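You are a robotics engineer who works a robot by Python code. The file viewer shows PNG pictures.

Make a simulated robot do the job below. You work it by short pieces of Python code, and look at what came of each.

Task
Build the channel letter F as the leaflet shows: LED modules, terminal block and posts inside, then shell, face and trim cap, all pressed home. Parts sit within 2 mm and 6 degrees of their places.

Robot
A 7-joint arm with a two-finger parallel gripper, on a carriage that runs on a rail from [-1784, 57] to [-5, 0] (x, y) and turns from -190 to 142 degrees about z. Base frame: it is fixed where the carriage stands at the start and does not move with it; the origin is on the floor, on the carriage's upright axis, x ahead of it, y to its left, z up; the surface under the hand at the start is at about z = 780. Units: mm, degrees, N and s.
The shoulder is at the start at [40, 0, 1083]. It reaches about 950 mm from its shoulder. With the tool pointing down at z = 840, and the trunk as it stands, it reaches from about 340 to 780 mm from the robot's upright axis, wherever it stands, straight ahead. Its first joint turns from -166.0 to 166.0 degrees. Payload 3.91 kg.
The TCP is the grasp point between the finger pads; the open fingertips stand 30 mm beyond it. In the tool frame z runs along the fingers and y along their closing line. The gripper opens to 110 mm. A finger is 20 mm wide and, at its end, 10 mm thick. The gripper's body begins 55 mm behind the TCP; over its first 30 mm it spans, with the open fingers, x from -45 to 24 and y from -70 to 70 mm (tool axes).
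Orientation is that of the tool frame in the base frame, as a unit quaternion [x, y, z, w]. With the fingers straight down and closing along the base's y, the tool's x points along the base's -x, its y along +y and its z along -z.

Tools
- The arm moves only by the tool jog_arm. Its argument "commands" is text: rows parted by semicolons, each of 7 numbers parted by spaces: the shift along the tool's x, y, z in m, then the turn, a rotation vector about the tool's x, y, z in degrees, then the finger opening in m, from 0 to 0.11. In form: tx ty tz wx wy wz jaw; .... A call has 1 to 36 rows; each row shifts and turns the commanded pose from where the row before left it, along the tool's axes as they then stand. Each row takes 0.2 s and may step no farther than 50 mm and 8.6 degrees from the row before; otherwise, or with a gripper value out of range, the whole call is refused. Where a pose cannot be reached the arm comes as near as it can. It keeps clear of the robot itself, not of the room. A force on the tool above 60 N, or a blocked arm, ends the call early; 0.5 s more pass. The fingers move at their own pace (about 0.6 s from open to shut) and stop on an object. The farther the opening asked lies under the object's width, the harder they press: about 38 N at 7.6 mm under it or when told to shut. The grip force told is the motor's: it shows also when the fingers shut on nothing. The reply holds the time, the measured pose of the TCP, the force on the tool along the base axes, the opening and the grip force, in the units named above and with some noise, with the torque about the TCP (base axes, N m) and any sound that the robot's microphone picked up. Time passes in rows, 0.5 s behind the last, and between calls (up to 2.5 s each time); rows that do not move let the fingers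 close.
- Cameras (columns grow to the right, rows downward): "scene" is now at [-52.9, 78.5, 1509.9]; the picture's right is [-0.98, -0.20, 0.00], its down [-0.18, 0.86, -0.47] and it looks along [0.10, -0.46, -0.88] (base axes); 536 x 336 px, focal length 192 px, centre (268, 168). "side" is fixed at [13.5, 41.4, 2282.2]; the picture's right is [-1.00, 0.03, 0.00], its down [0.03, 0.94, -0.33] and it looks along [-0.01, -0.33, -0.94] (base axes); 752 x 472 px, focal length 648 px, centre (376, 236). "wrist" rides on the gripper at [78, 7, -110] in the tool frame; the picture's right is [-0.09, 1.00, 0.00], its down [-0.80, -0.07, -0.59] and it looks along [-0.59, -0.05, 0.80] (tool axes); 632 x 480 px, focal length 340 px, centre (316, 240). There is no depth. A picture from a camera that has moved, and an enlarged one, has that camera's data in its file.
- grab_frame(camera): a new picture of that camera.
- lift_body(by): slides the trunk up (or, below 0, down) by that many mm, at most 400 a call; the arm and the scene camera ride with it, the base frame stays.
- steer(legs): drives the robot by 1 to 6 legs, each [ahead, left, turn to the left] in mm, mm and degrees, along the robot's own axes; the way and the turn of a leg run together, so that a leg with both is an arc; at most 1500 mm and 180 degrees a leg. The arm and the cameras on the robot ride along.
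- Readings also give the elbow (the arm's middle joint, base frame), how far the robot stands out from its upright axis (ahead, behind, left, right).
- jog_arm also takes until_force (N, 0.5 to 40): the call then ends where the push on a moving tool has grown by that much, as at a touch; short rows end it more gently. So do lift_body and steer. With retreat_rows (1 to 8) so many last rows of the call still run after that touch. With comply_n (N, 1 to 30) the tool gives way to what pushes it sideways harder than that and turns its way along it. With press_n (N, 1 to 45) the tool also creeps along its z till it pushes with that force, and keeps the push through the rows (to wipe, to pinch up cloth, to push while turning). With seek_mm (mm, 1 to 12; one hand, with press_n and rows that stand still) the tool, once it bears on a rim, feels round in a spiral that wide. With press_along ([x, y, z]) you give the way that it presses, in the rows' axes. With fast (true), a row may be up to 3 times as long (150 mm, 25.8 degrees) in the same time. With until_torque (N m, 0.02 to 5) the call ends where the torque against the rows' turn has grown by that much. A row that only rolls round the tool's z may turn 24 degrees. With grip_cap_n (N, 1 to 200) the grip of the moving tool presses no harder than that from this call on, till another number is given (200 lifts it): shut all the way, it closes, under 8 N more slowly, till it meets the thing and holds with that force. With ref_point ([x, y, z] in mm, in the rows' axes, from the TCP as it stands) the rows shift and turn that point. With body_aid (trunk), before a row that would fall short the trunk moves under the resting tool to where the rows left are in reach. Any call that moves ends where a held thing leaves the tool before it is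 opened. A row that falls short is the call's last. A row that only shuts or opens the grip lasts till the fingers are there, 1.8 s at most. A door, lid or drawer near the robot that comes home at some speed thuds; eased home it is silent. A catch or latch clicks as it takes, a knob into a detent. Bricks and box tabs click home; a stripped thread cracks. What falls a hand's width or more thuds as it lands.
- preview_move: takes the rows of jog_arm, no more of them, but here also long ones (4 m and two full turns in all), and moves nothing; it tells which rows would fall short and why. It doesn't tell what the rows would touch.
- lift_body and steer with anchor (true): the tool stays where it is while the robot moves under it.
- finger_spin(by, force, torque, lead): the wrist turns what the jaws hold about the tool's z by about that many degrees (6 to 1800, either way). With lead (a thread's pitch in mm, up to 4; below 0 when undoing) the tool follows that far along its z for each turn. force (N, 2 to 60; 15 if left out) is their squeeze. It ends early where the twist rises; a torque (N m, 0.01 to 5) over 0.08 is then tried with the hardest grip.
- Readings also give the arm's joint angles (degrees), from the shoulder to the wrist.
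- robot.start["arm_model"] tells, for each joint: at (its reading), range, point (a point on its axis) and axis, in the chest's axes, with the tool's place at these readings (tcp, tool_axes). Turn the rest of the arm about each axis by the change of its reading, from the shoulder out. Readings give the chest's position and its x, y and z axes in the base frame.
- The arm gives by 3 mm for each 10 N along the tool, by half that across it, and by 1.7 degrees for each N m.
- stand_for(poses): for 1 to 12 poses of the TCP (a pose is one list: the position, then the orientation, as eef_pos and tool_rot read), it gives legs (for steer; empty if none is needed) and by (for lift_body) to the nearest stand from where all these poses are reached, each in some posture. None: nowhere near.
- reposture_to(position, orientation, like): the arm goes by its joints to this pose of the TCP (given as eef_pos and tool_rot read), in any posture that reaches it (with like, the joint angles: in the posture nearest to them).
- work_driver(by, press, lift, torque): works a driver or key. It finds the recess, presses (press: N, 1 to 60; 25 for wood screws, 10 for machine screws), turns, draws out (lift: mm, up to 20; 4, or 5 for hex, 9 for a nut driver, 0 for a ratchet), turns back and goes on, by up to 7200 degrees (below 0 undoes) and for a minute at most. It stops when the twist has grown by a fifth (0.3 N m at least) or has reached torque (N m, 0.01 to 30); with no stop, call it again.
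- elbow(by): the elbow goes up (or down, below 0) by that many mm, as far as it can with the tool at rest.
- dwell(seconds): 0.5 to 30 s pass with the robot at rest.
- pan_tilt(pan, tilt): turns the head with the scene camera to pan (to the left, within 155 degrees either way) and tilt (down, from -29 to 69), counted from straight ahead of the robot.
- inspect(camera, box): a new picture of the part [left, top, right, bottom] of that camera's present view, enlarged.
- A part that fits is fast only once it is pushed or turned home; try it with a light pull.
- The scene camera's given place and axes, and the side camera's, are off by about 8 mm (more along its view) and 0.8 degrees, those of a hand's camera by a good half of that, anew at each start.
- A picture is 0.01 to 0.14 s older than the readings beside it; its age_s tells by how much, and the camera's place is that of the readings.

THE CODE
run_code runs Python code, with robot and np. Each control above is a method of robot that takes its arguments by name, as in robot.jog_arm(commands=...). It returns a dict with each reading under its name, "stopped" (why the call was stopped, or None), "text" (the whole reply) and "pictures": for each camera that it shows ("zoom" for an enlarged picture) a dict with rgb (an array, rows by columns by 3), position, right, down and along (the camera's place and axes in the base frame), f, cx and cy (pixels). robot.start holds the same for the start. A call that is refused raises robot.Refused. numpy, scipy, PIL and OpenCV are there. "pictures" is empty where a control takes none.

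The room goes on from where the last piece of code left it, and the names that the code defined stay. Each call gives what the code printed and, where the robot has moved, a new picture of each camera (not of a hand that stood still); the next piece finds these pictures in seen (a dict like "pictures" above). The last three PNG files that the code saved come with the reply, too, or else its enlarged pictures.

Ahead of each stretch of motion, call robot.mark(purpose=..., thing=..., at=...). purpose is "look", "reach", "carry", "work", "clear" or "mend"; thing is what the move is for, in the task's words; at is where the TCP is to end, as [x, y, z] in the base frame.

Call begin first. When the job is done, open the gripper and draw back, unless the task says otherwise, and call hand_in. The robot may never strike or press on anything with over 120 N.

Request:
begin()

```text
The code runs in /workdir/runs/start0.
time_s: 0.0
eef_pos: [93.0, -529.3, 1082.7]
tool_rot: [0.0, 1.0, 0.0, 0.0]
contact_force: [0.2, -0.2, -0.4]
wrist_torque: [-0.01, 0.01, 0.03]
opening: 109.8
gripper_force: 0.1
joint angles: [97.5, 25.4, 17.7, 91.9, -8.3, 64.1, -77.7]
elbow: [26.9, -194.8, 1408.4]
trunk travel left (down, up): [-528.0, 62.0]
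robot x, y, heading: [-0.2, -2.7, 0.1]
stands out: [209.0, 1997.0, 220.0, 599.0]
chest position: [-0.3, -0.0, 1083.2]
chest axes: [[1.0, 0.0, 0.0], [0.0, 1.0, 0.0], [0.0, 0.0, 1.0]]
head pan, tilt: [-78.3, 61.9]
at 0 s; pictures: scene, wrist, side
```

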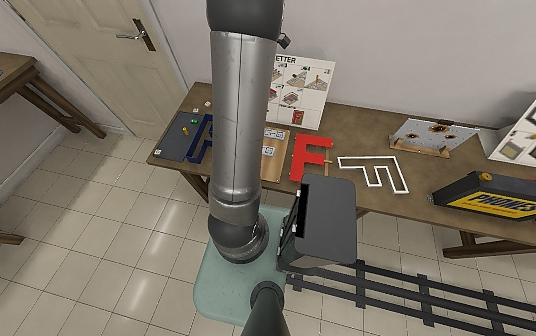

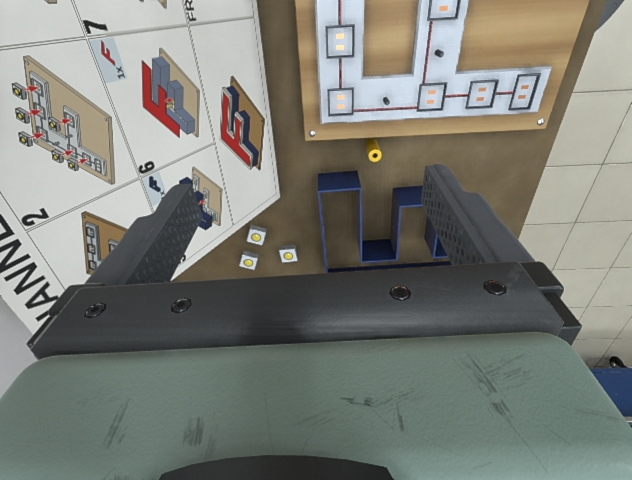

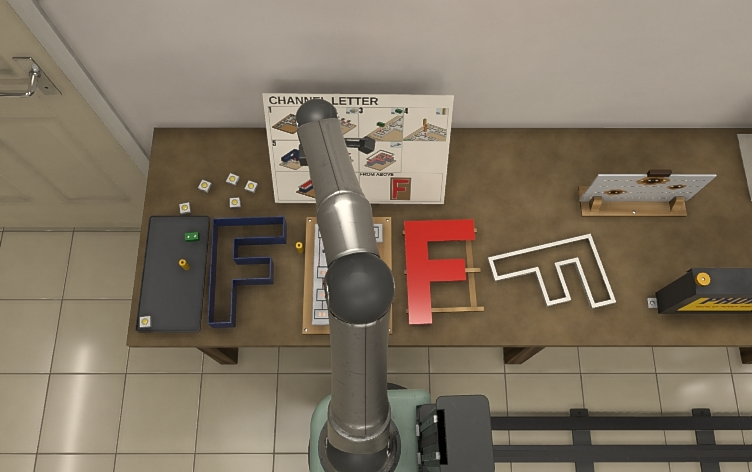

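```python
print(robot.start.keys())
print(robot.start['arm_model'])
for k,v in robot.start['pictures'].items(): print(k,{a:b for a,b in v.items() if a!='rgb'})
from PIL import Image
def save(p,name): Image.fromarray(p['rgb']).save(name)
def zoom(cam,box,name=None):
    r=robot.inspect(camera=cam,box=box); p=r['pictures']['zoom']
    if name: save(p,name)
    return p
a=zoom('side',[255,85,465,215],'a.png')
b=zoom('wrist',[0,0,300,300],'b.png')
c=zoom('scene',[255,45,345,135],'c.png')
print({k:v for k,v in a.items() if k!='rgb'},a['rgb'].shape)
```

```text
dict_keys(['stopped', 'text', 'time_s', 'eef_pos', 'tool_rot', 'contact_force', 'wrist_torque', 'opening', 'gripper_force', 'joint angles', 'elbow', 'trunk travel left (down, up)', 'robot x, y, heading', 'stands out', 'chest position', 'chest axes', 'head pan, tilt', 'pictures', 'arm_model'])
{'at': [97.45, 25.36, 17.67, 91.87, -8.3, 64.06, -77.75], 'range': [[-164.0, 164.0], [-84.0, 118.0], [-147.0, 147.0], [2.0, 147.0], [-164.0, 164.0], [-115.0, 115.0], [-172.0, 172.0]], 'point': [[40.0, 0.0, -160.0], [40.0, 0.0, 0.0], [33.7, -48.4, 103.0], [26.0, -195.1, 328.0], [46.2, -313.5, 311.2], [92.9, -528.6, 204.1], [92.9, -528.6, 134.1]], 'axis': [[0.0, 0.0, -1.0], [0.9916, -0.1297, 0.0], [-0.0555, -0.4247, 0.9036], [0.9804, 0.1483, 0.13], [0.191, -0.8788, -0.4374], [0.9772, 0.2123, 0.0002], [0.0002, 0.0, -1.0]], 'slides': [False, False, False, False, False, False, False], 'tcp': [93.0, -528.6, -0.9], 'tool_axes': [[-1.0, -0.0001, -0.0002], [-0.0001, 1.0, 0.0], [0.0002, 0.0, -1.0]]}
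scene {'position': array([ -52.9,   78.5, 1509.9]), 'right': array([-0.9791, -0.2032,  0.    ]), 'down': array([-0.1791,  0.8633, -0.4717]), 'along': array([ 0.0958, -0.4619, -0.8817]), 'f': 192.2, 'cx': 268.0, 'cy': 168.0, 'age_s': 0.019}
wrist {'position': array([  15.3, -521.8, 1191.6]), 'right': array([8.970e-02, 9.959e-01, 1.000e-04]), 'down': array([ 0.8015, -0.0723,  0.5937]), 'along': array([ 0.5913, -0.0532, -0.8047]), 'f': 339.7, 'cx': 316.0, 'cy': 240.0, 'age_s': 0.029}
side {'position': array([  13.5,   41.4, 2282.2]), 'right': array([-0.9995,  0.0301,  0.    ]), 'down': array([ 0.0284,  0.9434, -0.3306]), 'along': array([-0.01  , -0.3304, -0.9438]), 'f': 648.4, 'cx': 376.0, 'cy': 236.0, 'age_s': 0.092}
{'position': array([  13.5,   41.4, 2282.2]), 'right': array([-0.9995,  0.0301,  0.    ]), 'down': array([ 0.0284,  0.9434, -0.3306]), 'along': array([-0.01  , -0.3304, -0.9438]), 'f': 2321.9, 'cx': 433.3, 'cy': 544.0, 'age_s': 0.092} (472, 752, 3)
at 0 s; pictures: a.png, b.png, c.png
```

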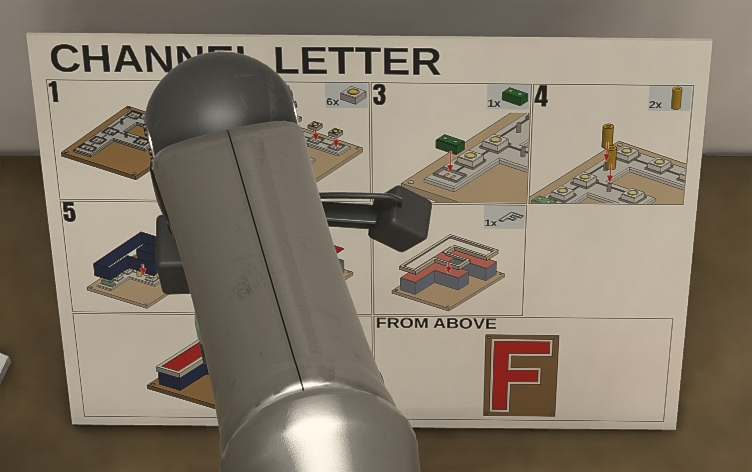

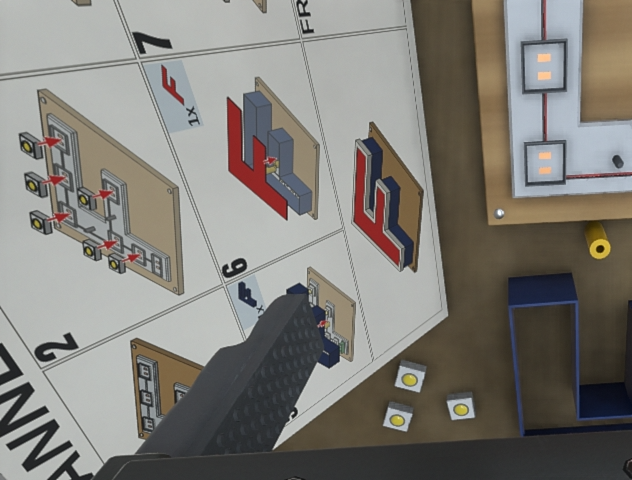

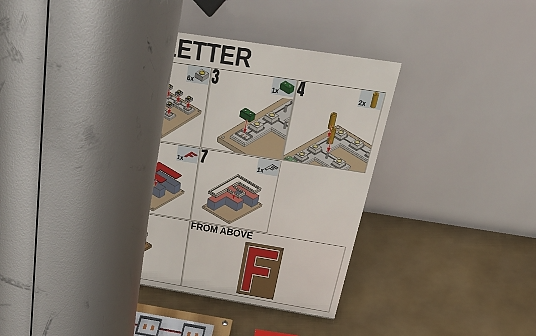

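```python
a=zoom('side',[130,160,320,340],'a.png')
b=zoom('wrist',[290,0,600,180],'b.png')
c=zoom('side',[390,200,630,340],'c.png')
```

```text
at 0 s; pictures: a.png, b.png, c.png
```

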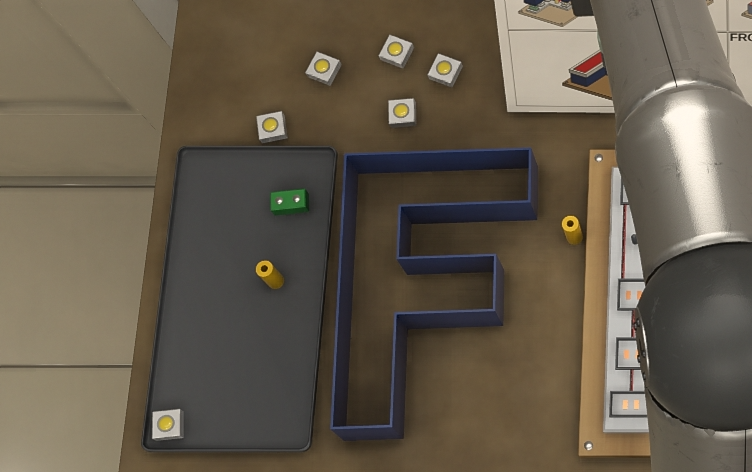

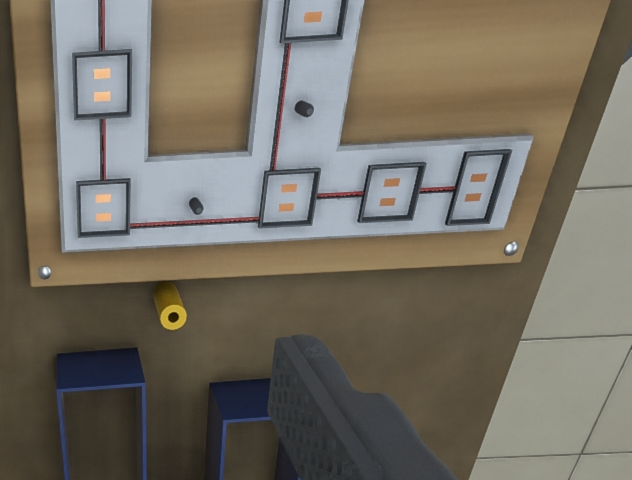

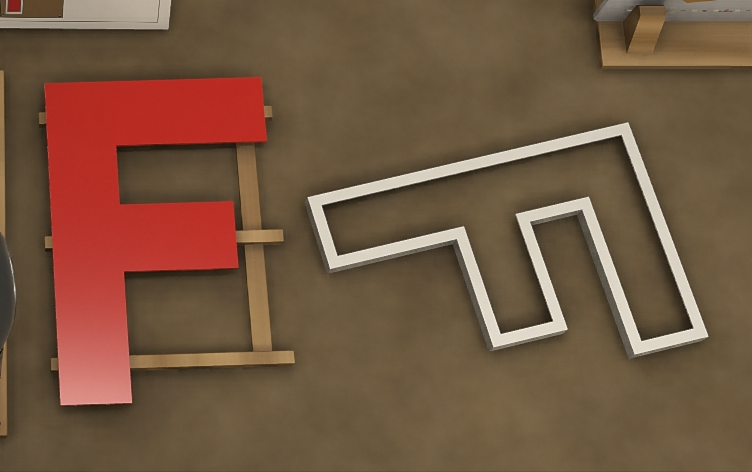

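```python
a=zoom('side',[352,100,456,150],'a.png')
b=zoom('wrist',[0,40,140,200],'b.png')
c=zoom('side',[140,165,265,250],'c.png')
```

```text
at 0 s; pictures: a.png, b.png, c.png
```

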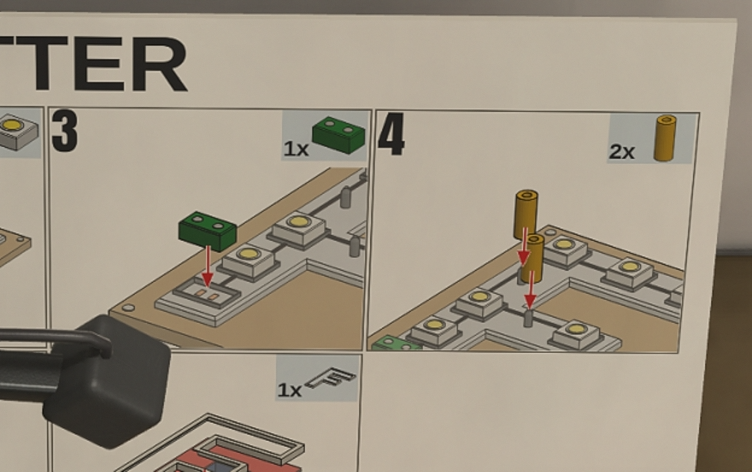

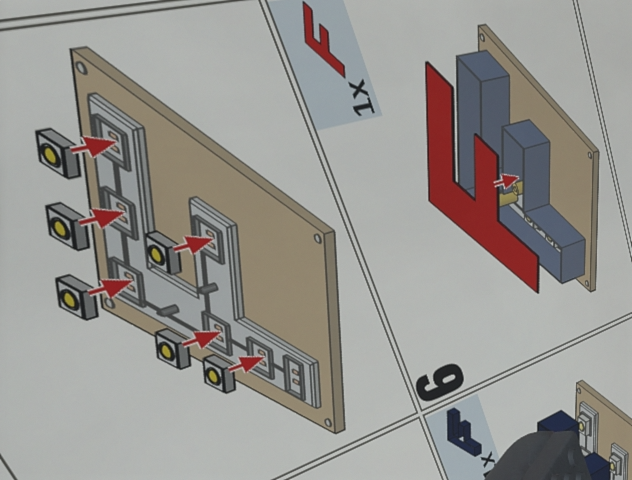

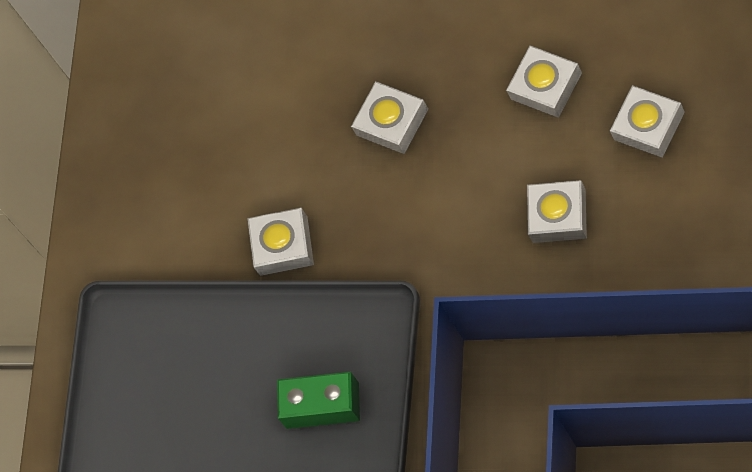

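```python
import cv2, pickle
from scipy.spatial.transform import Rotation as Rot
np.set_printoptions(precision=2,suppress=True,linewidth=160)
def ray(p,u,v):
    d=p['along']+p['right']*(u-p['cx'])/p['f']+p['down']*(v-p['cy'])/p['f']
    return np.array(p['position']),d
def onz(p,u,v,z):
    o,d=ray(p,u,v); return o+d*(z-o[2])/d[2]
def proj(p,X):
    d=np.array(X)-p['position']; z=d@p['along']
    return np.stack([p['cx']+p['f']*(d@p['right'])/z,p['cy']+p['f']*(d@p['down'])/z],-1)
S=robot.start['pictures']['side'];W=robot.start['pictures']['wrist'];C=robot.start['pictures']['scene']
for uv in [(277,236),(387,111),(541,75),(645,116),(554,206),(315,395)]:
    print('side',uv,onz(c,*uv,792))
for uv in [(256,237),(248,262),(288,256)]: print('wrist mod',onz(W,*uv,792))
for uv in [(340,101),(340,41),(431,97),(481,94),(524,92),(444,4),(386,101),(438,53),(312,133),(541,122)]: print('wrist sock',uv,onz(W,*uv,795))
print(robot.start['text'])
r=robot.grab_frame(camera='wrist'); print(r.keys()); print(r['text'])
r=robot.inspect(camera='wrist',box=[0,0,158,120]); print(r.keys()); print(r['text']); print({k:v for k,v in r['pictures']['zoom'].items() if k!='rgb'})
```

```text
side (277, 236) [ 468.4 -569.2  792. ]
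side (387, 111) [ 422.9  -628.52  792.  ]
side (541, 75) [ 354.26 -644.21  792.  ]
side (645, 116) [ 306.53 -622.56  792.  ]
side (554, 206) [ 345.69 -579.93  792.  ]
side (315, 395) [ 446.69 -493.48  792.  ]
wrist mod [ 295.71 -634.51  792.  ]
wrist mod [ 341.36 -655.95  792.  ]
wrist mod [ 335.11 -593.15  792.  ]
wrist sock (340, 101) [ 117.39 -504.1   795.  ]
wrist sock (340, 41) [  59.39 -501.32  795.  ]
wrist sock (431, 97) [ 122.2  -403.57  795.  ]
wrist sock (481, 94) [ 123.97 -349.06  795.  ]
wrist sock (524, 92) [ 126.09 -302.45  795.  ]
wrist sock (444, 4) [  37.55 -400.49  795.  ]
wrist sock (386, 101) [ 121.99 -453.05  795.  ]
wrist sock (438, 53) [  79.2  -401.13  795.  ]
wrist sock (312, 133) [ 150.39 -538.66  795.  ]
wrist sock (541, 122) [ 161.37 -274.02  795.  ]
time_s: 0.0
eef_pos: [93.0, -529.3, 1082.7]
tool_rot: [0.0, 1.0, 0.0, 0.0]
contact_force: [0.2, -0.2, -0.4]
wrist_torque: [-0.01, 0.01, 0.03]
opening: 109.8
gripper_force: 0.1
joint angles: [97.5, 25.4, 17.7, 91.9, -8.3, 64.1, -77.7]
elbow: [26.9, -194.8, 1408.4]
trunk travel left (down, up): [-528.0, 62.0]
robot x, y, heading: [-0.2, -2.7, 0.1]
stands out: [209.0, 1997.0, 220.0, 599.0]
chest position: [-0.3, -0.0, 1083.2]
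chest axes: [[1.0, 0.0, 0.0], [0.0, 1.0, 0.0], [0.0, 0.0, 1.0]]
head pan, tilt: [-78.3, 61.9]
dict_keys(['stopped', 'text', 'taken', 'pictures'])
taken
dict_keys(['stopped', 'text', '4.00 times; it has an f, cx and cy of its own', 'pictures'])
4.00 times; it has an f, cx and cy of its own
{'position': array([  15.3, -521.8, 1191.6]), 'right': array([0.09, 1.  , 0.  ]), 'down': array([ 0.8 , -0.07,  0.59]), 'along': array([ 0.59, -0.05, -0.8 ]), 'f': 1358.8, 'cx': 1264.0, 'cy': 960.0, 'age_s': 0.029}
at 0 s; pictures: 012_zoom.png
```

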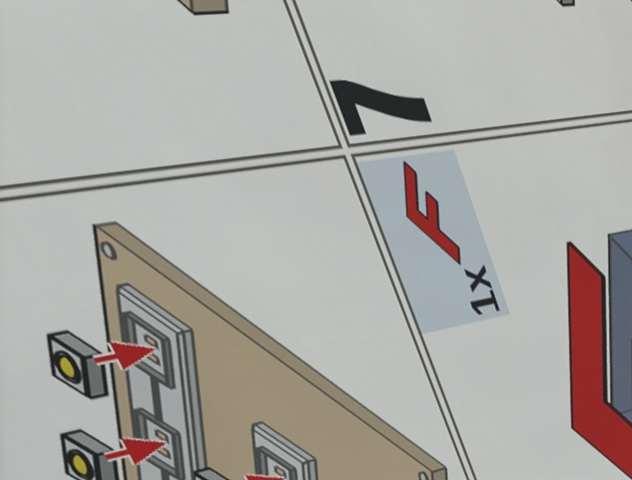

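```python
import time
SZ={'wrist':(632,480),'side':(752,472),'scene':(536,336)}
def mosaic(cam,n=4,rows=None,cols=None):
    w,h=SZ[cam]; img=np.zeros((h*n,w*n,3),np.uint8); P=None
    for j in (rows if rows is not None else range(n)):
        for i in (cols if cols is not None else range(n)):
            p=robot.inspect(camera=cam,box=[i*w/n,j*h/n,(i+1)*w/n,(j+1)*h/n])['pictures']['zoom']
            img[j*h:(j+1)*h,i*w:(i+1)*w]=p['rgb']
            if P is None:
                P=dict(p); P['cx']=p['cx']+i*w-0.5; P['cy']=p['cy']+j*h-0.5
    P['rgb']=img
    return P
t=time.time()
W0=mosaic('wrist'); S0=mosaic('side'); C0=mosaic('scene')
print(time.time()-t,W0['cx'],W0['cy'],W0['f'])
def crop(p,box,name,s=1,grid=0):
    x0,y0,x1,y1=[int(round(b)) for b in box]
    x0=max(x0,0);y0=max(y0,0)
    im=p['rgb'][y0:y1,x0:x1]
    if s!=1: im=cv2.resize(im,None,fx=s,fy=s,interpolation=cv2.INTER_CUBIC if s>1 else cv2.INTER_AREA)
    Image.fromarray(im).save(name)
crop(W0,[0,0,2528,1500],'a.png',0.5)
crop(S0,[480,600,2560,1420],'b.png',0.7)
crop(C0,[560,280,1700,860],'c.png',1.2)
```

```text
26.959611177444458 1263.5 959.5 1358.8
at 0 s; pictures: a.png, b.png, c.png
```

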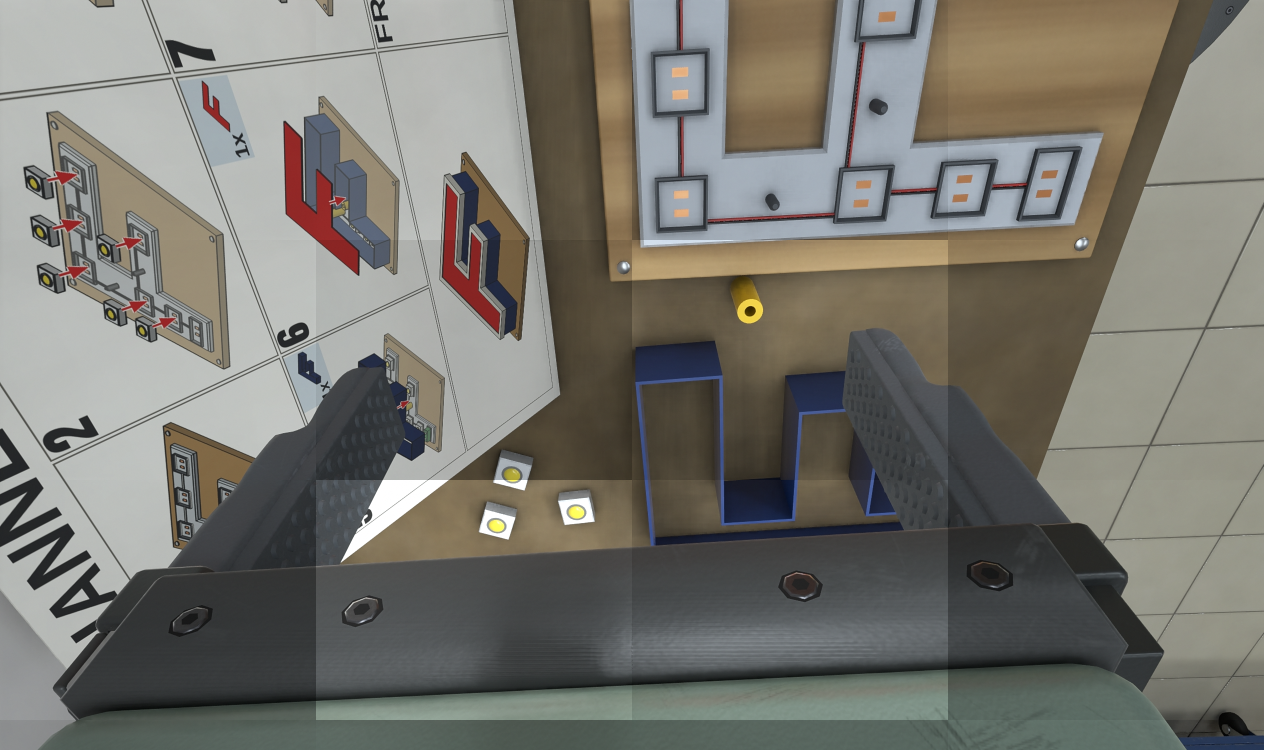

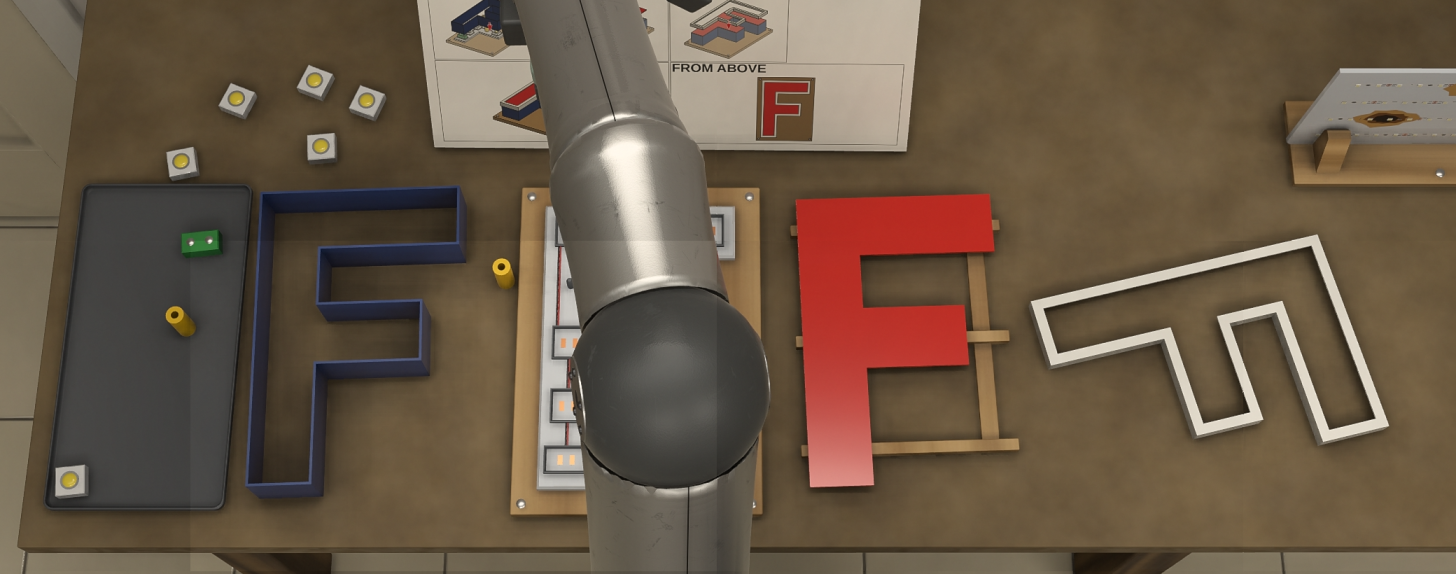

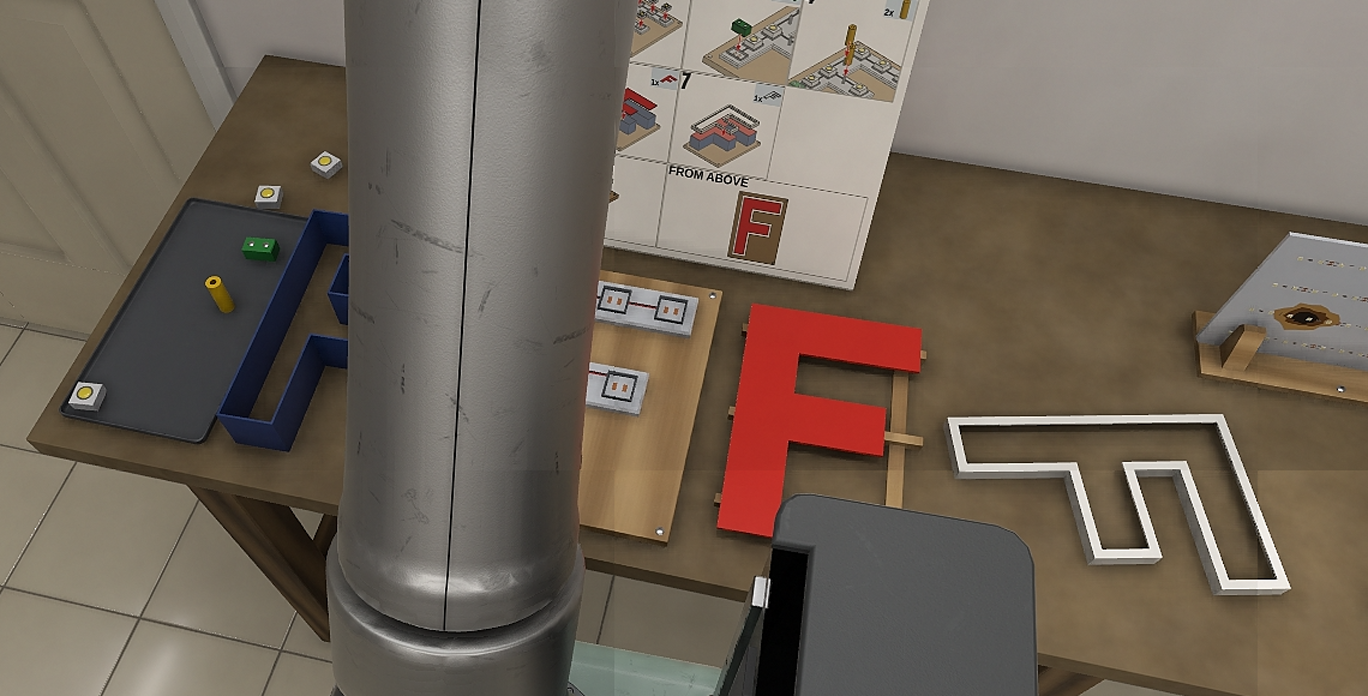

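```python
crop(W0,[1200,0,2300,700],'a.png',1.3)
b=zoom('side',[355,138,415,176],'b.png')
crop(S0,[1580,840,2500,1320],'c.png',1.6)
```

```text
at 0 s; pictures: a.png, b.png, c.png
```

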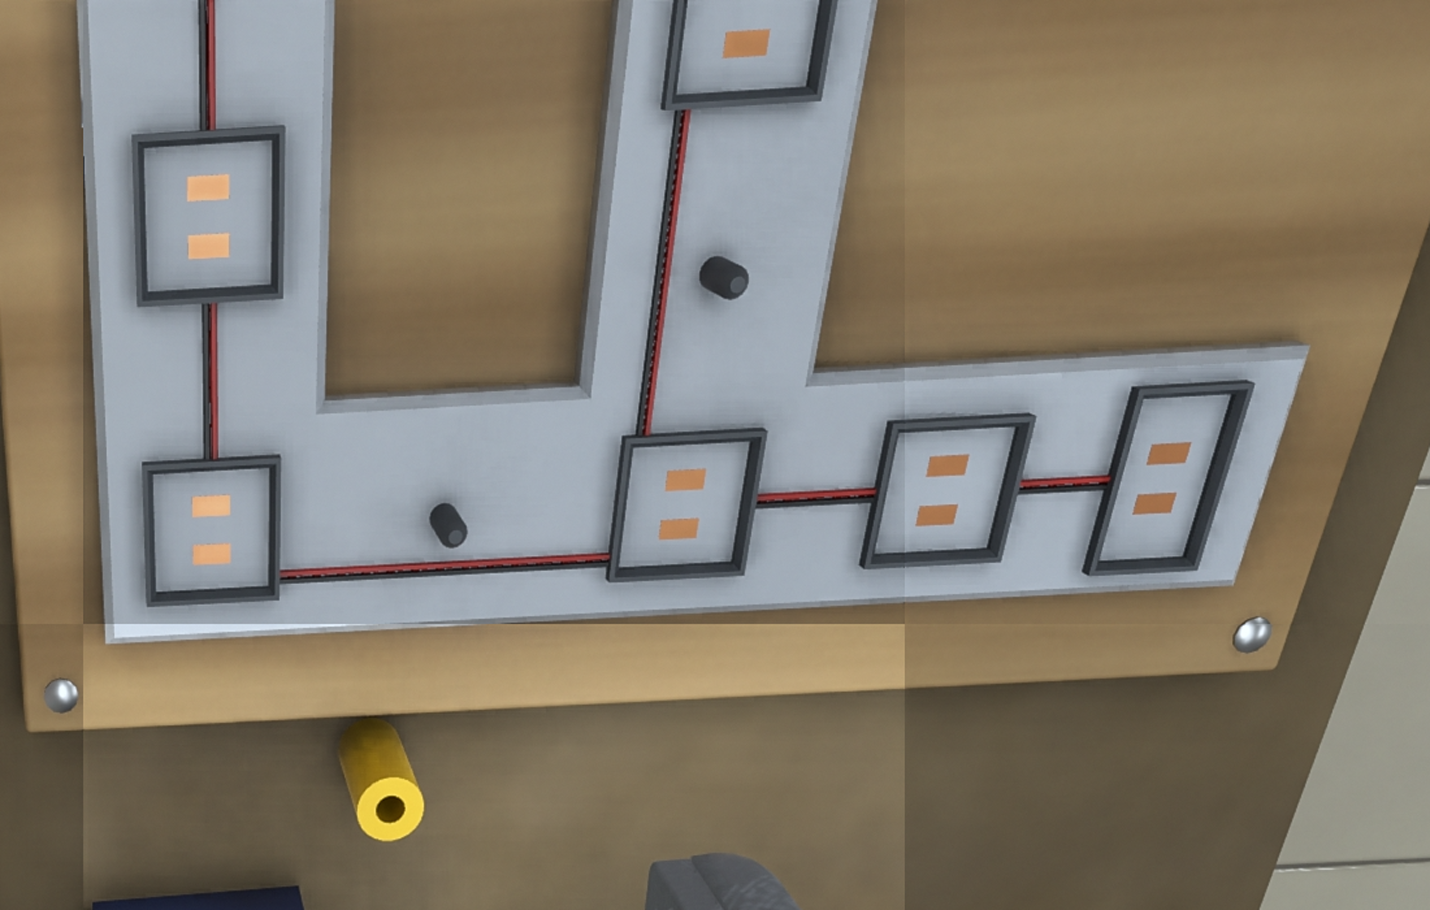

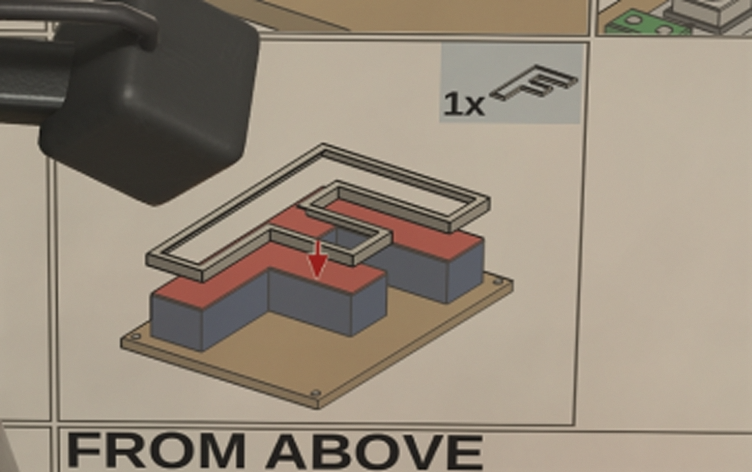

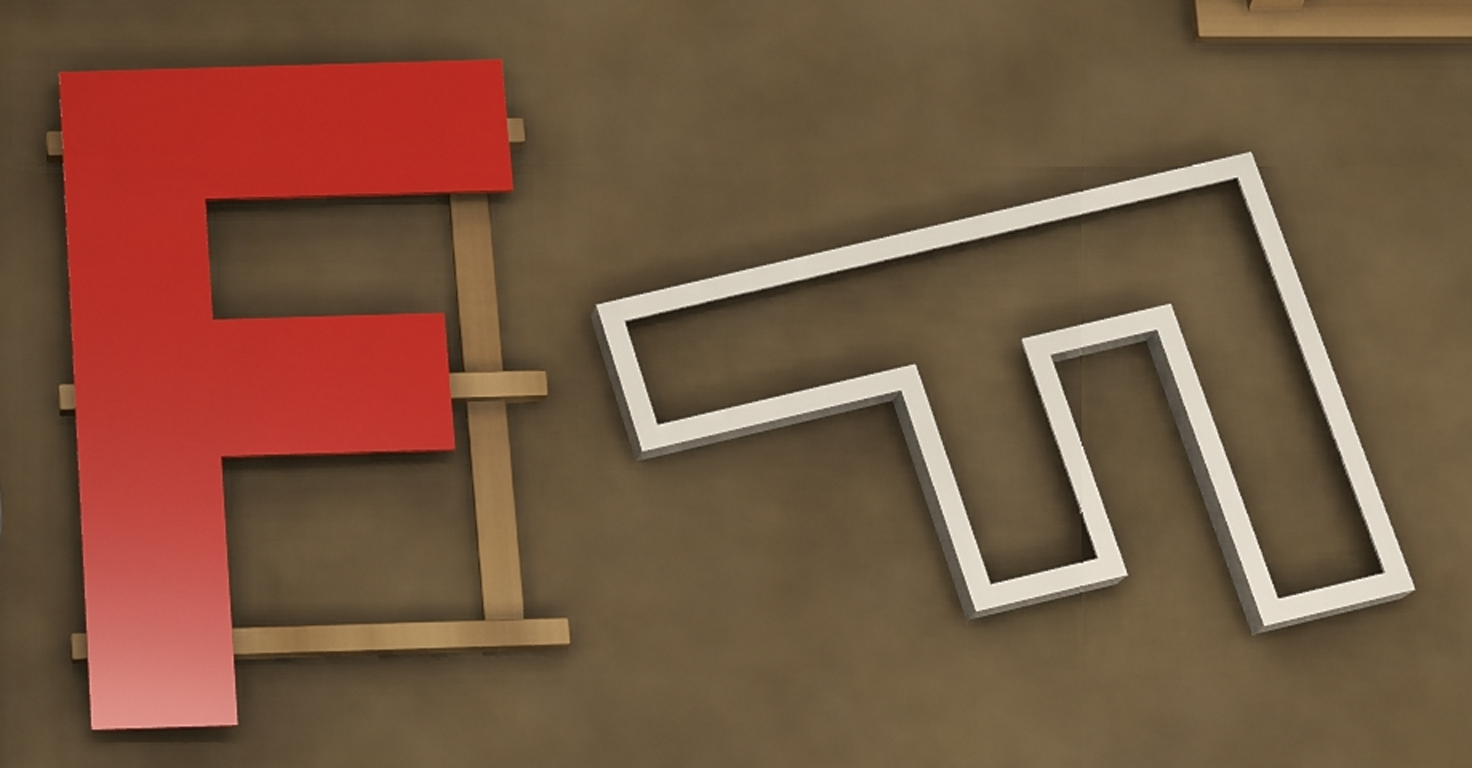

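```python
def tri(obs):
    A=np.zeros((3,3));b=np.zeros(3)
    for p,u,v in obs:
        o,d=ray(p,u,v); d=d/np.linalg.norm(d); M=np.eye(3)-np.outer(d,d); A+=M; b+=M@o
    X=np.linalg.solve(A,b); return X
print('leaflet BL wrist',onz(W0,1120,790,780), onz(W0,1028,0,780))
print('side BL,BR',onz(S,275,202,780),onz(S,444,204,780))
for z in (980,1000,1020,1040,1060): print(z,onz(S,262.5,93.5,z),onz(S,454,95,z))
crop(W0,[200,650,900,1250],'a.png',1.3)
crop(W0,[1600,600,2400,1400],'b.png',1.1)
crop(S0,[1000,340,1860,860],'c.png',1.5)
for i in range(3):
    p=robot.grab_frame(camera='wrist')['pictures']['wrist']; print(p['position'],list(p['along']))
```

```text
leaflet BL wrist [ 240.99 -591.76  780.  ] [  18.59 -580.57  780.  ]
side BL,BR [ 247.31 -582.13  780.  ] [-174.74 -564.03  780.  ]
980 [ 250.75 -770.29  980.  ] [-190.23 -753.04  980.  ]
1000 [ 247.11 -757.82 1000.  ] [-187.1  -740.84 1000.  ]
1020 [ 243.47 -745.36 1020.  ] [-183.97 -728.64 1020.  ]
1040 [ 239.82 -732.89 1040.  ] [-180.84 -716.43 1040.  ]
1060 [ 236.18 -720.42 1060.  ] [-177.72 -704.23 1060.  ]
[  15.3 -521.8 1191.6] [np.float64(0.5913), np.float64(-0.0532), np.float64(-0.8047)]
[  15.3 -521.8 1191.6] [np.float64(0.5913), np.float64(-0.0532), np.float64(-0.8047)]
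[  15.3 -521.8 1191.6] [np.float64(0.5913), np.float64(-0.0532), np.float64(-0.8047)]
at 0 s; pictures: a.png, b.png, c.png
```

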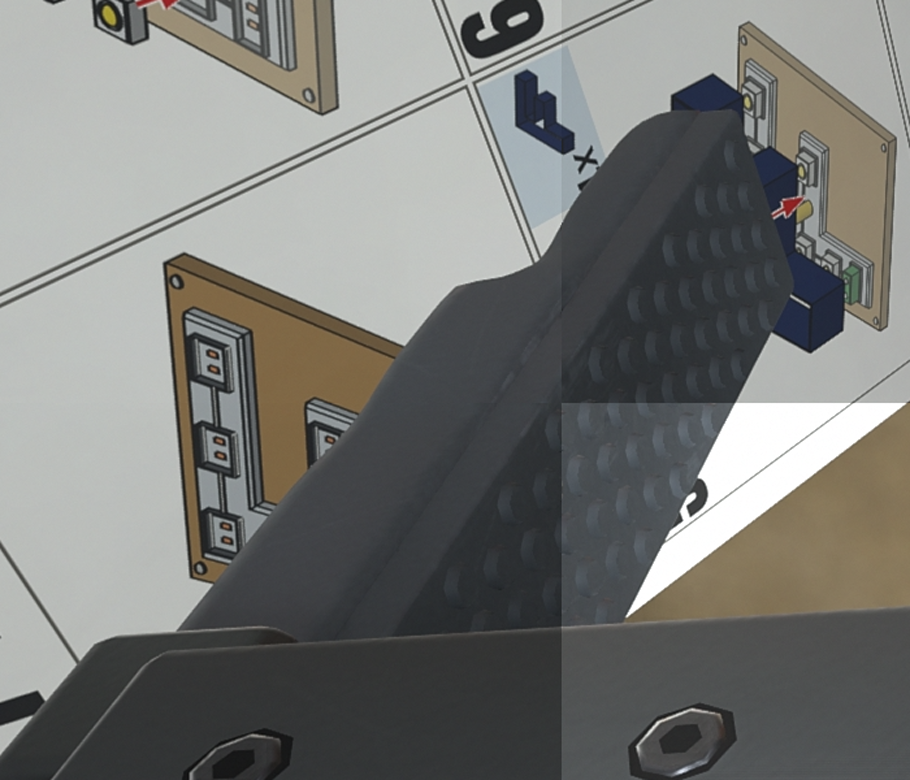

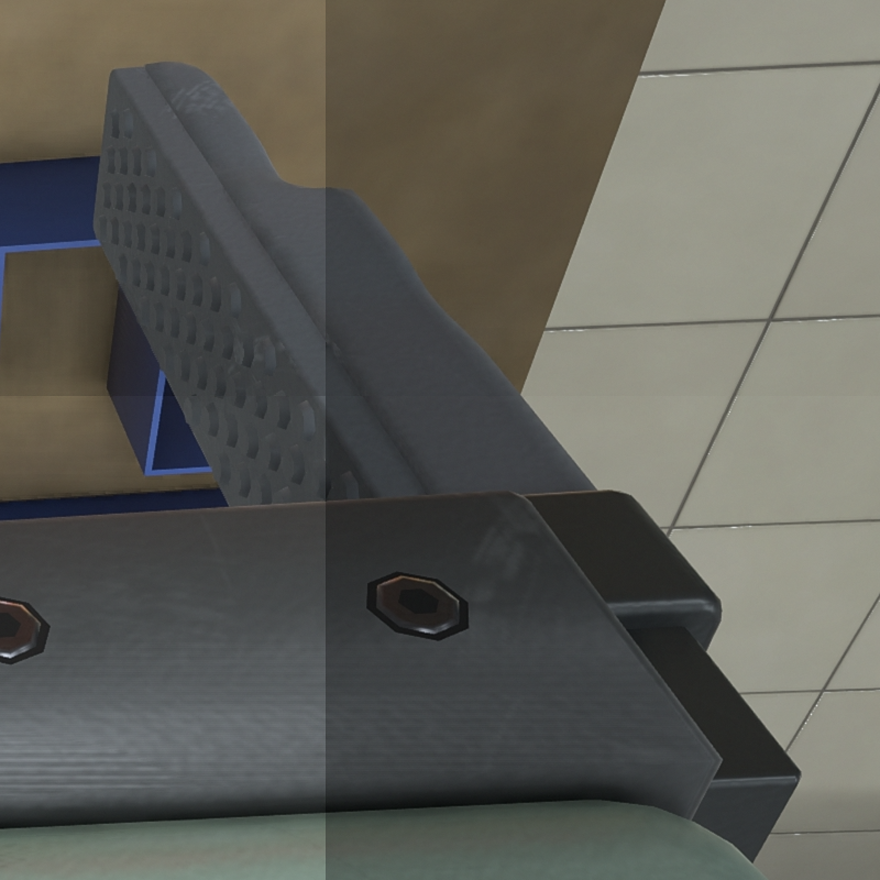

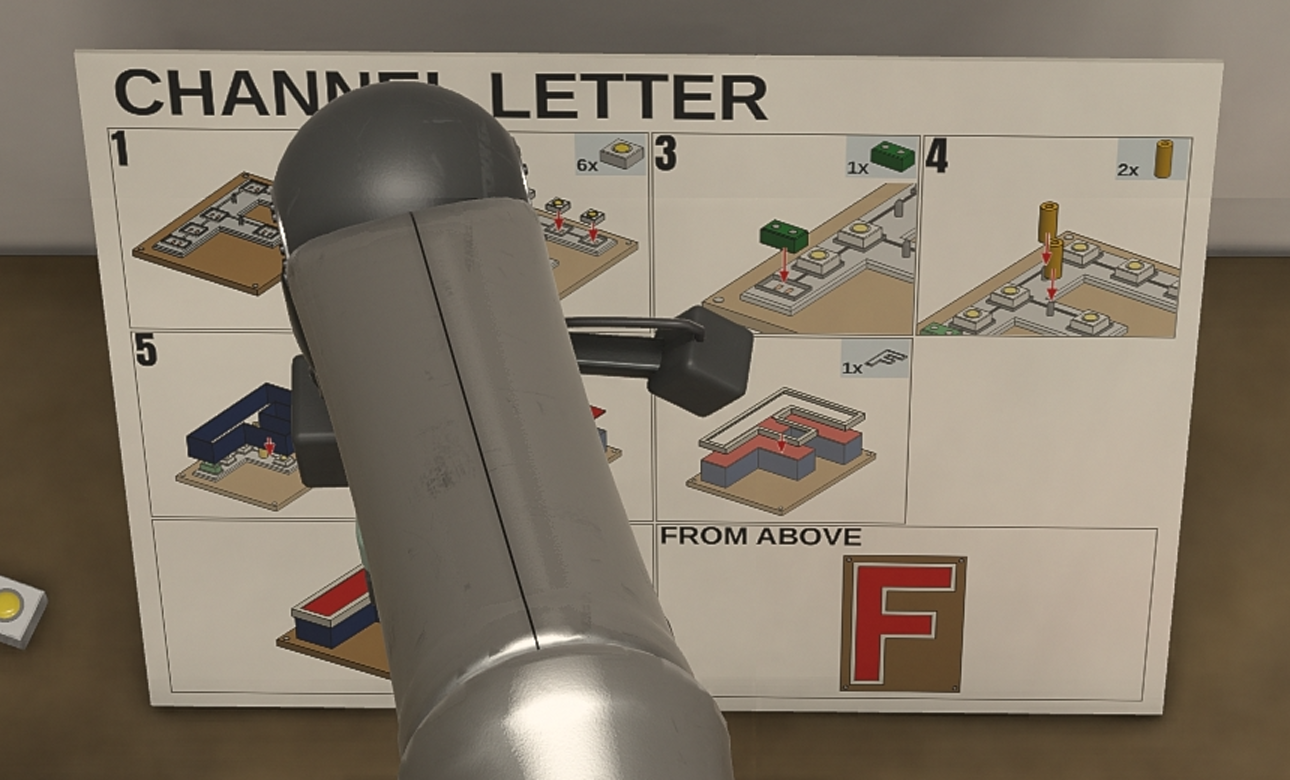

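```python
from scipy import ndimage as ndi
from scipy.optimize import least_squares
def gray(P):
    if 'g' not in P: P['g']=cv2.GaussianBlur(P['rgb'].astype(np.float32).mean(2),(0,0),0.8)
    return P['g']
def edgepts(G,a,b,r=6,sign=0,n=30,m=0.12):
    a=np.array(a,float);b=np.array(b,float);t=(b-a)/np.linalg.norm(b-a);nn=np.array([t[1],-t[0]])
    s=np.arange(-r,r+.01,0.25);out=[]
    for k in np.linspace(m,1-m,n):
        c=a+(b-a)*k
        pr=np.mean([ndi.map_coordinates(G,[(c[1]+t[1]*o+nn[1]*s),(c[0]+t[0]*o+nn[0]*s)],order=1,mode='nearest') for o in(-1,0,1)],0)
        g=ndi.gaussian_filter1d(pr,3,order=1)
        g=np.abs(g) if sign==0 else g*sign
        i=int(np.argmax(g))
        if 0<i<len(s)-1:
            d=(g[i-1]-g[i+1])/(2*(g[i-1]-2*g[i]+g[i+1])-1e-12)
            out.append(c+nn*(s[i]+d*0.25))
    return np.array(out)
def fitline(pts):
    vx,vy,x,y=cv2.fitLine(pts.astype(np.float32),cv2.DIST_HUBER,0.3,0.001,0.001).ravel()
    l=np.array([vy,-vx,-(vy*x-vx*y)],float)
    e=np.abs(pts@l[:2]+l[2]); k=e<max(0.6,2*np.median(e))
    vx,vy,x,y=cv2.fitLine(pts[k].astype(np.float32),cv2.DIST_L2,0,0.001,0.001).ravel()
    return np.array([vy,-vx,-(vy*x-vx*y)],float)
def refine_poly(G,q,r=6,sign=-1,it=2):
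    # sign: -1 = darker outside
    q=np.array(q,float)
    for _ in range(it):
        area=sum(q[i-1,0]*q[i,1]-q[i,0]*q[i-1,1] for i in range(len(q)))
        sg=sign*(1 if area>0 else -1)
        L=[fitline(edgepts(G,q[i],q[(i+1)%len(q)],r,sg)) for i in range(len(q))]
        qq=np.array([np.cross(L[i-1],L[i]) for i in range(len(q))]); q=qq[:,:2]/qq[:,2:]; r=min(r,3)
    return q
def rz(a): return Rot.from_euler('z',a,degrees=True).as_matrix()
def rect(x,y,z,yaw,a,b=None):
    b=a if b is None else b
    return np.array([[a/2,b/2,0],[-a/2,b/2,0],[-a/2,-b/2,0],[a/2,-b/2,0]])@rz(yaw).T+[x,y,z]
def rectpar(X):
    c=X.mean(0); ex=(X[0]-X[1]+X[3]-X[2])/2; ey=(X[0]-X[3]+X[1]-X[2])/2
    return np.array([*c,np.degrees(np.arctan2(ex[1],ex[0])),np.degrees(np.arctan2(-ey[0],ey[1])),np.linalg.norm(ex),np.linalg.norm(ey)])
def ortho(P,x0,x1,y0,y1,z,s=5,name=None,grid=10,polys=()):
    # view as from the robot: right=-x, down=+y
    xs=x1-(np.arange(int((x1-x0)*s)))/s; ys=y0+(np.arange(int((y1-y0)*s)))/s
    X,Y=np.meshgrid(xs,ys); uv=proj(P,np.stack([X,Y,np.full_like(X,z)],-1)).astype(np.float32)
    im=cv2.remap(P['rgb'],uv[...,0],uv[...,1],cv2.INTER_CUBIC)
    if grid:
        for x in np.arange(np.ceil(x0/grid)*grid,x1,grid):
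            u=int((x1-x)*s); cv2.putText(im,str(int(x)),(u-12,12),0,0.35,(0,255,255),1)
            for y in np.arange(np.ceil(y0/grid)*grid,y1,grid): cv2.circle(im,(u,int((y-y0)*s)),1,(0,255,255),-1)
        for y in np.arange(np.ceil(y0/grid)*grid,y1,grid): cv2.putText(im,str(int(y)),(0,int((y-y0)*s)+4),0,0.35,(0,255,255),1)
    for pl in polys:
        pp=np.array([[(x1-a[0])*s*16,(a[1]-y0)*s*16] for a in pl]).astype(np.int32); cv2.polylines(im,[pp],True,(0,255,0),1,cv2.LINE_AA,4)
    if name: Image.fromarray(im).save(name)
    return im
def show(P,polys,name,pad=40,s=None,box=None,gain=1):
    al=np.vstack(polys) if len(polys) else None
    if box is None: box=[*(al.min(0)-pad),*(al.max(0)+pad)]
    x0,y0,x1,y1=[int(b) for b in box]; x0=max(x0,0);y0=max(y0,0)
    im=P['rgb'][y0:y1,x0:x1]
    if gain!=1: im=np.clip(im.astype(float)*gain,0,255).astype(np.uint8)
    if s is None: s=min(1000/im.shape[1],800/im.shape[0],4)
    im=cv2.resize(im,None,fx=s,fy=s,interpolation=cv2.INTER_CUBIC if s>1 else cv2.INTER_AREA)
    for q in polys:
        pp=(((np.array(q)-[x0,y0]+0.5)*s-0.5)*16).astype(np.int32)
        if len(pp)==1: cv2.circle(im,tuple(int(v) for v in pp[0]),32,(255,0,255),-1,cv2.LINE_AA,4)
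        else: cv2.polylines(im,[pp],True,(0,255,0),1,cv2.LINE_AA,4)
    Image.fromarray(im).save(name)
def find_mod(P,x,y,z=792,yaw0=0):
    s=8; im=ortho(P,x-22,x+22,y-22,y+22,z,s=s,grid=0).astype(np.float32)
    ye=((im[...,0]-im[...,2])>0.45*im[...,0])&(im[...,1]>0.78*im[...,0])&(im[...,0]>0.6*im.max())
    lab,n=ndi.label(ye); k=1+np.argmax(ndi.sum(ye,lab,range(1,n+1))); cy,cx=ndi.center_of_mass(lab==k)
    yy,xx=np.mgrid[:im.shape[0],:im.shape[1]]; rr=np.hypot(yy-cy,xx-cx)/s
    B=cv2.GaussianBlur(im[...,2],(0,0),1); w=np.percentile(B[(rr>9)&(rr<11)],60)
    m=(B>0.88*w)&(rr<20); m=ndi.binary_opening(m,iterations=2); lab,n=ndi.label(m); k=1+np.argmax(ndi.sum(m,lab,range(1,n+1)))
    (u,v),(a,b),ang=cv2.minAreaRect(np.argwhere(lab==k)[:,::-1].astype(np.float32))
    yaw=(-ang-yaw0+45)%90-45+yaw0
    q=proj(P,rect(x+22-u/s,y-22+v/s,z,yaw,(a+b)/2/s))
    if 'b' not in P: P['b']=cv2.GaussianBlur(P['rgb'][...,2].astype(np.float32),(0,0),0.8)
    q=refine_poly(P['b'],q,r=max(3,0.04*np.linalg.norm(q[0]-q[1])))
    return q
def back(P,q,z): return np.array([onz(P,u,v,z) for u,v in q])
OBS={}
qs=[]
for n,(x,y) in dict(M1=(296,-634),M2=(341,-656),M3=(335,-593)).items():
    q=find_mod(W0,x,y); OBS[('W0',n)]=q; qs.append(q); print(n,rectpar(back(W0,q,792)))
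show(W0,qs,'a.png',s=2)
qs=[]
for n,(x,y) in dict(M1=(306,-622),M2=(354,-644),M3=(345,-580),M4=(423,-628),M5=(468,-569),M6=(535,-292)).items():
    q=find_mod(S0,x,y); OBS[('S0',n)]=q; qs.append(q); print(n,rectpar(back(S0,q,792)))
show(S0,qs,'b.png')
```

```text
M1 [ 295.9  -634.28  792.    -23.1   -23.55   23.73   23.57]
M2 [ 342.26 -655.4   792.    -24.21  -24.43   23.88   23.67]
M3 [ 334.61 -592.61  792.      3.01    2.84   23.86   23.55]
M1 [ 306.35 -622.02  792.    -22.48  -22.76   23.95   23.86]
M2 [ 353.75 -643.19  792.    -23.36  -23.81   24.08   23.88]
M3 [ 345.44 -579.16  792.      3.65    3.3    24.08   23.94]
M4 [ 422.77 -627.4   792.    -24.05  -23.95   24.08   23.91]
M5 [ 468.07 -568.42  792.     10.49   10.74   23.98   24.06]
M6 [ 541.39 -285.41  792.      4.41    4.61   24.09   24.03]
at 0 s; pictures: a.png, b.png
```

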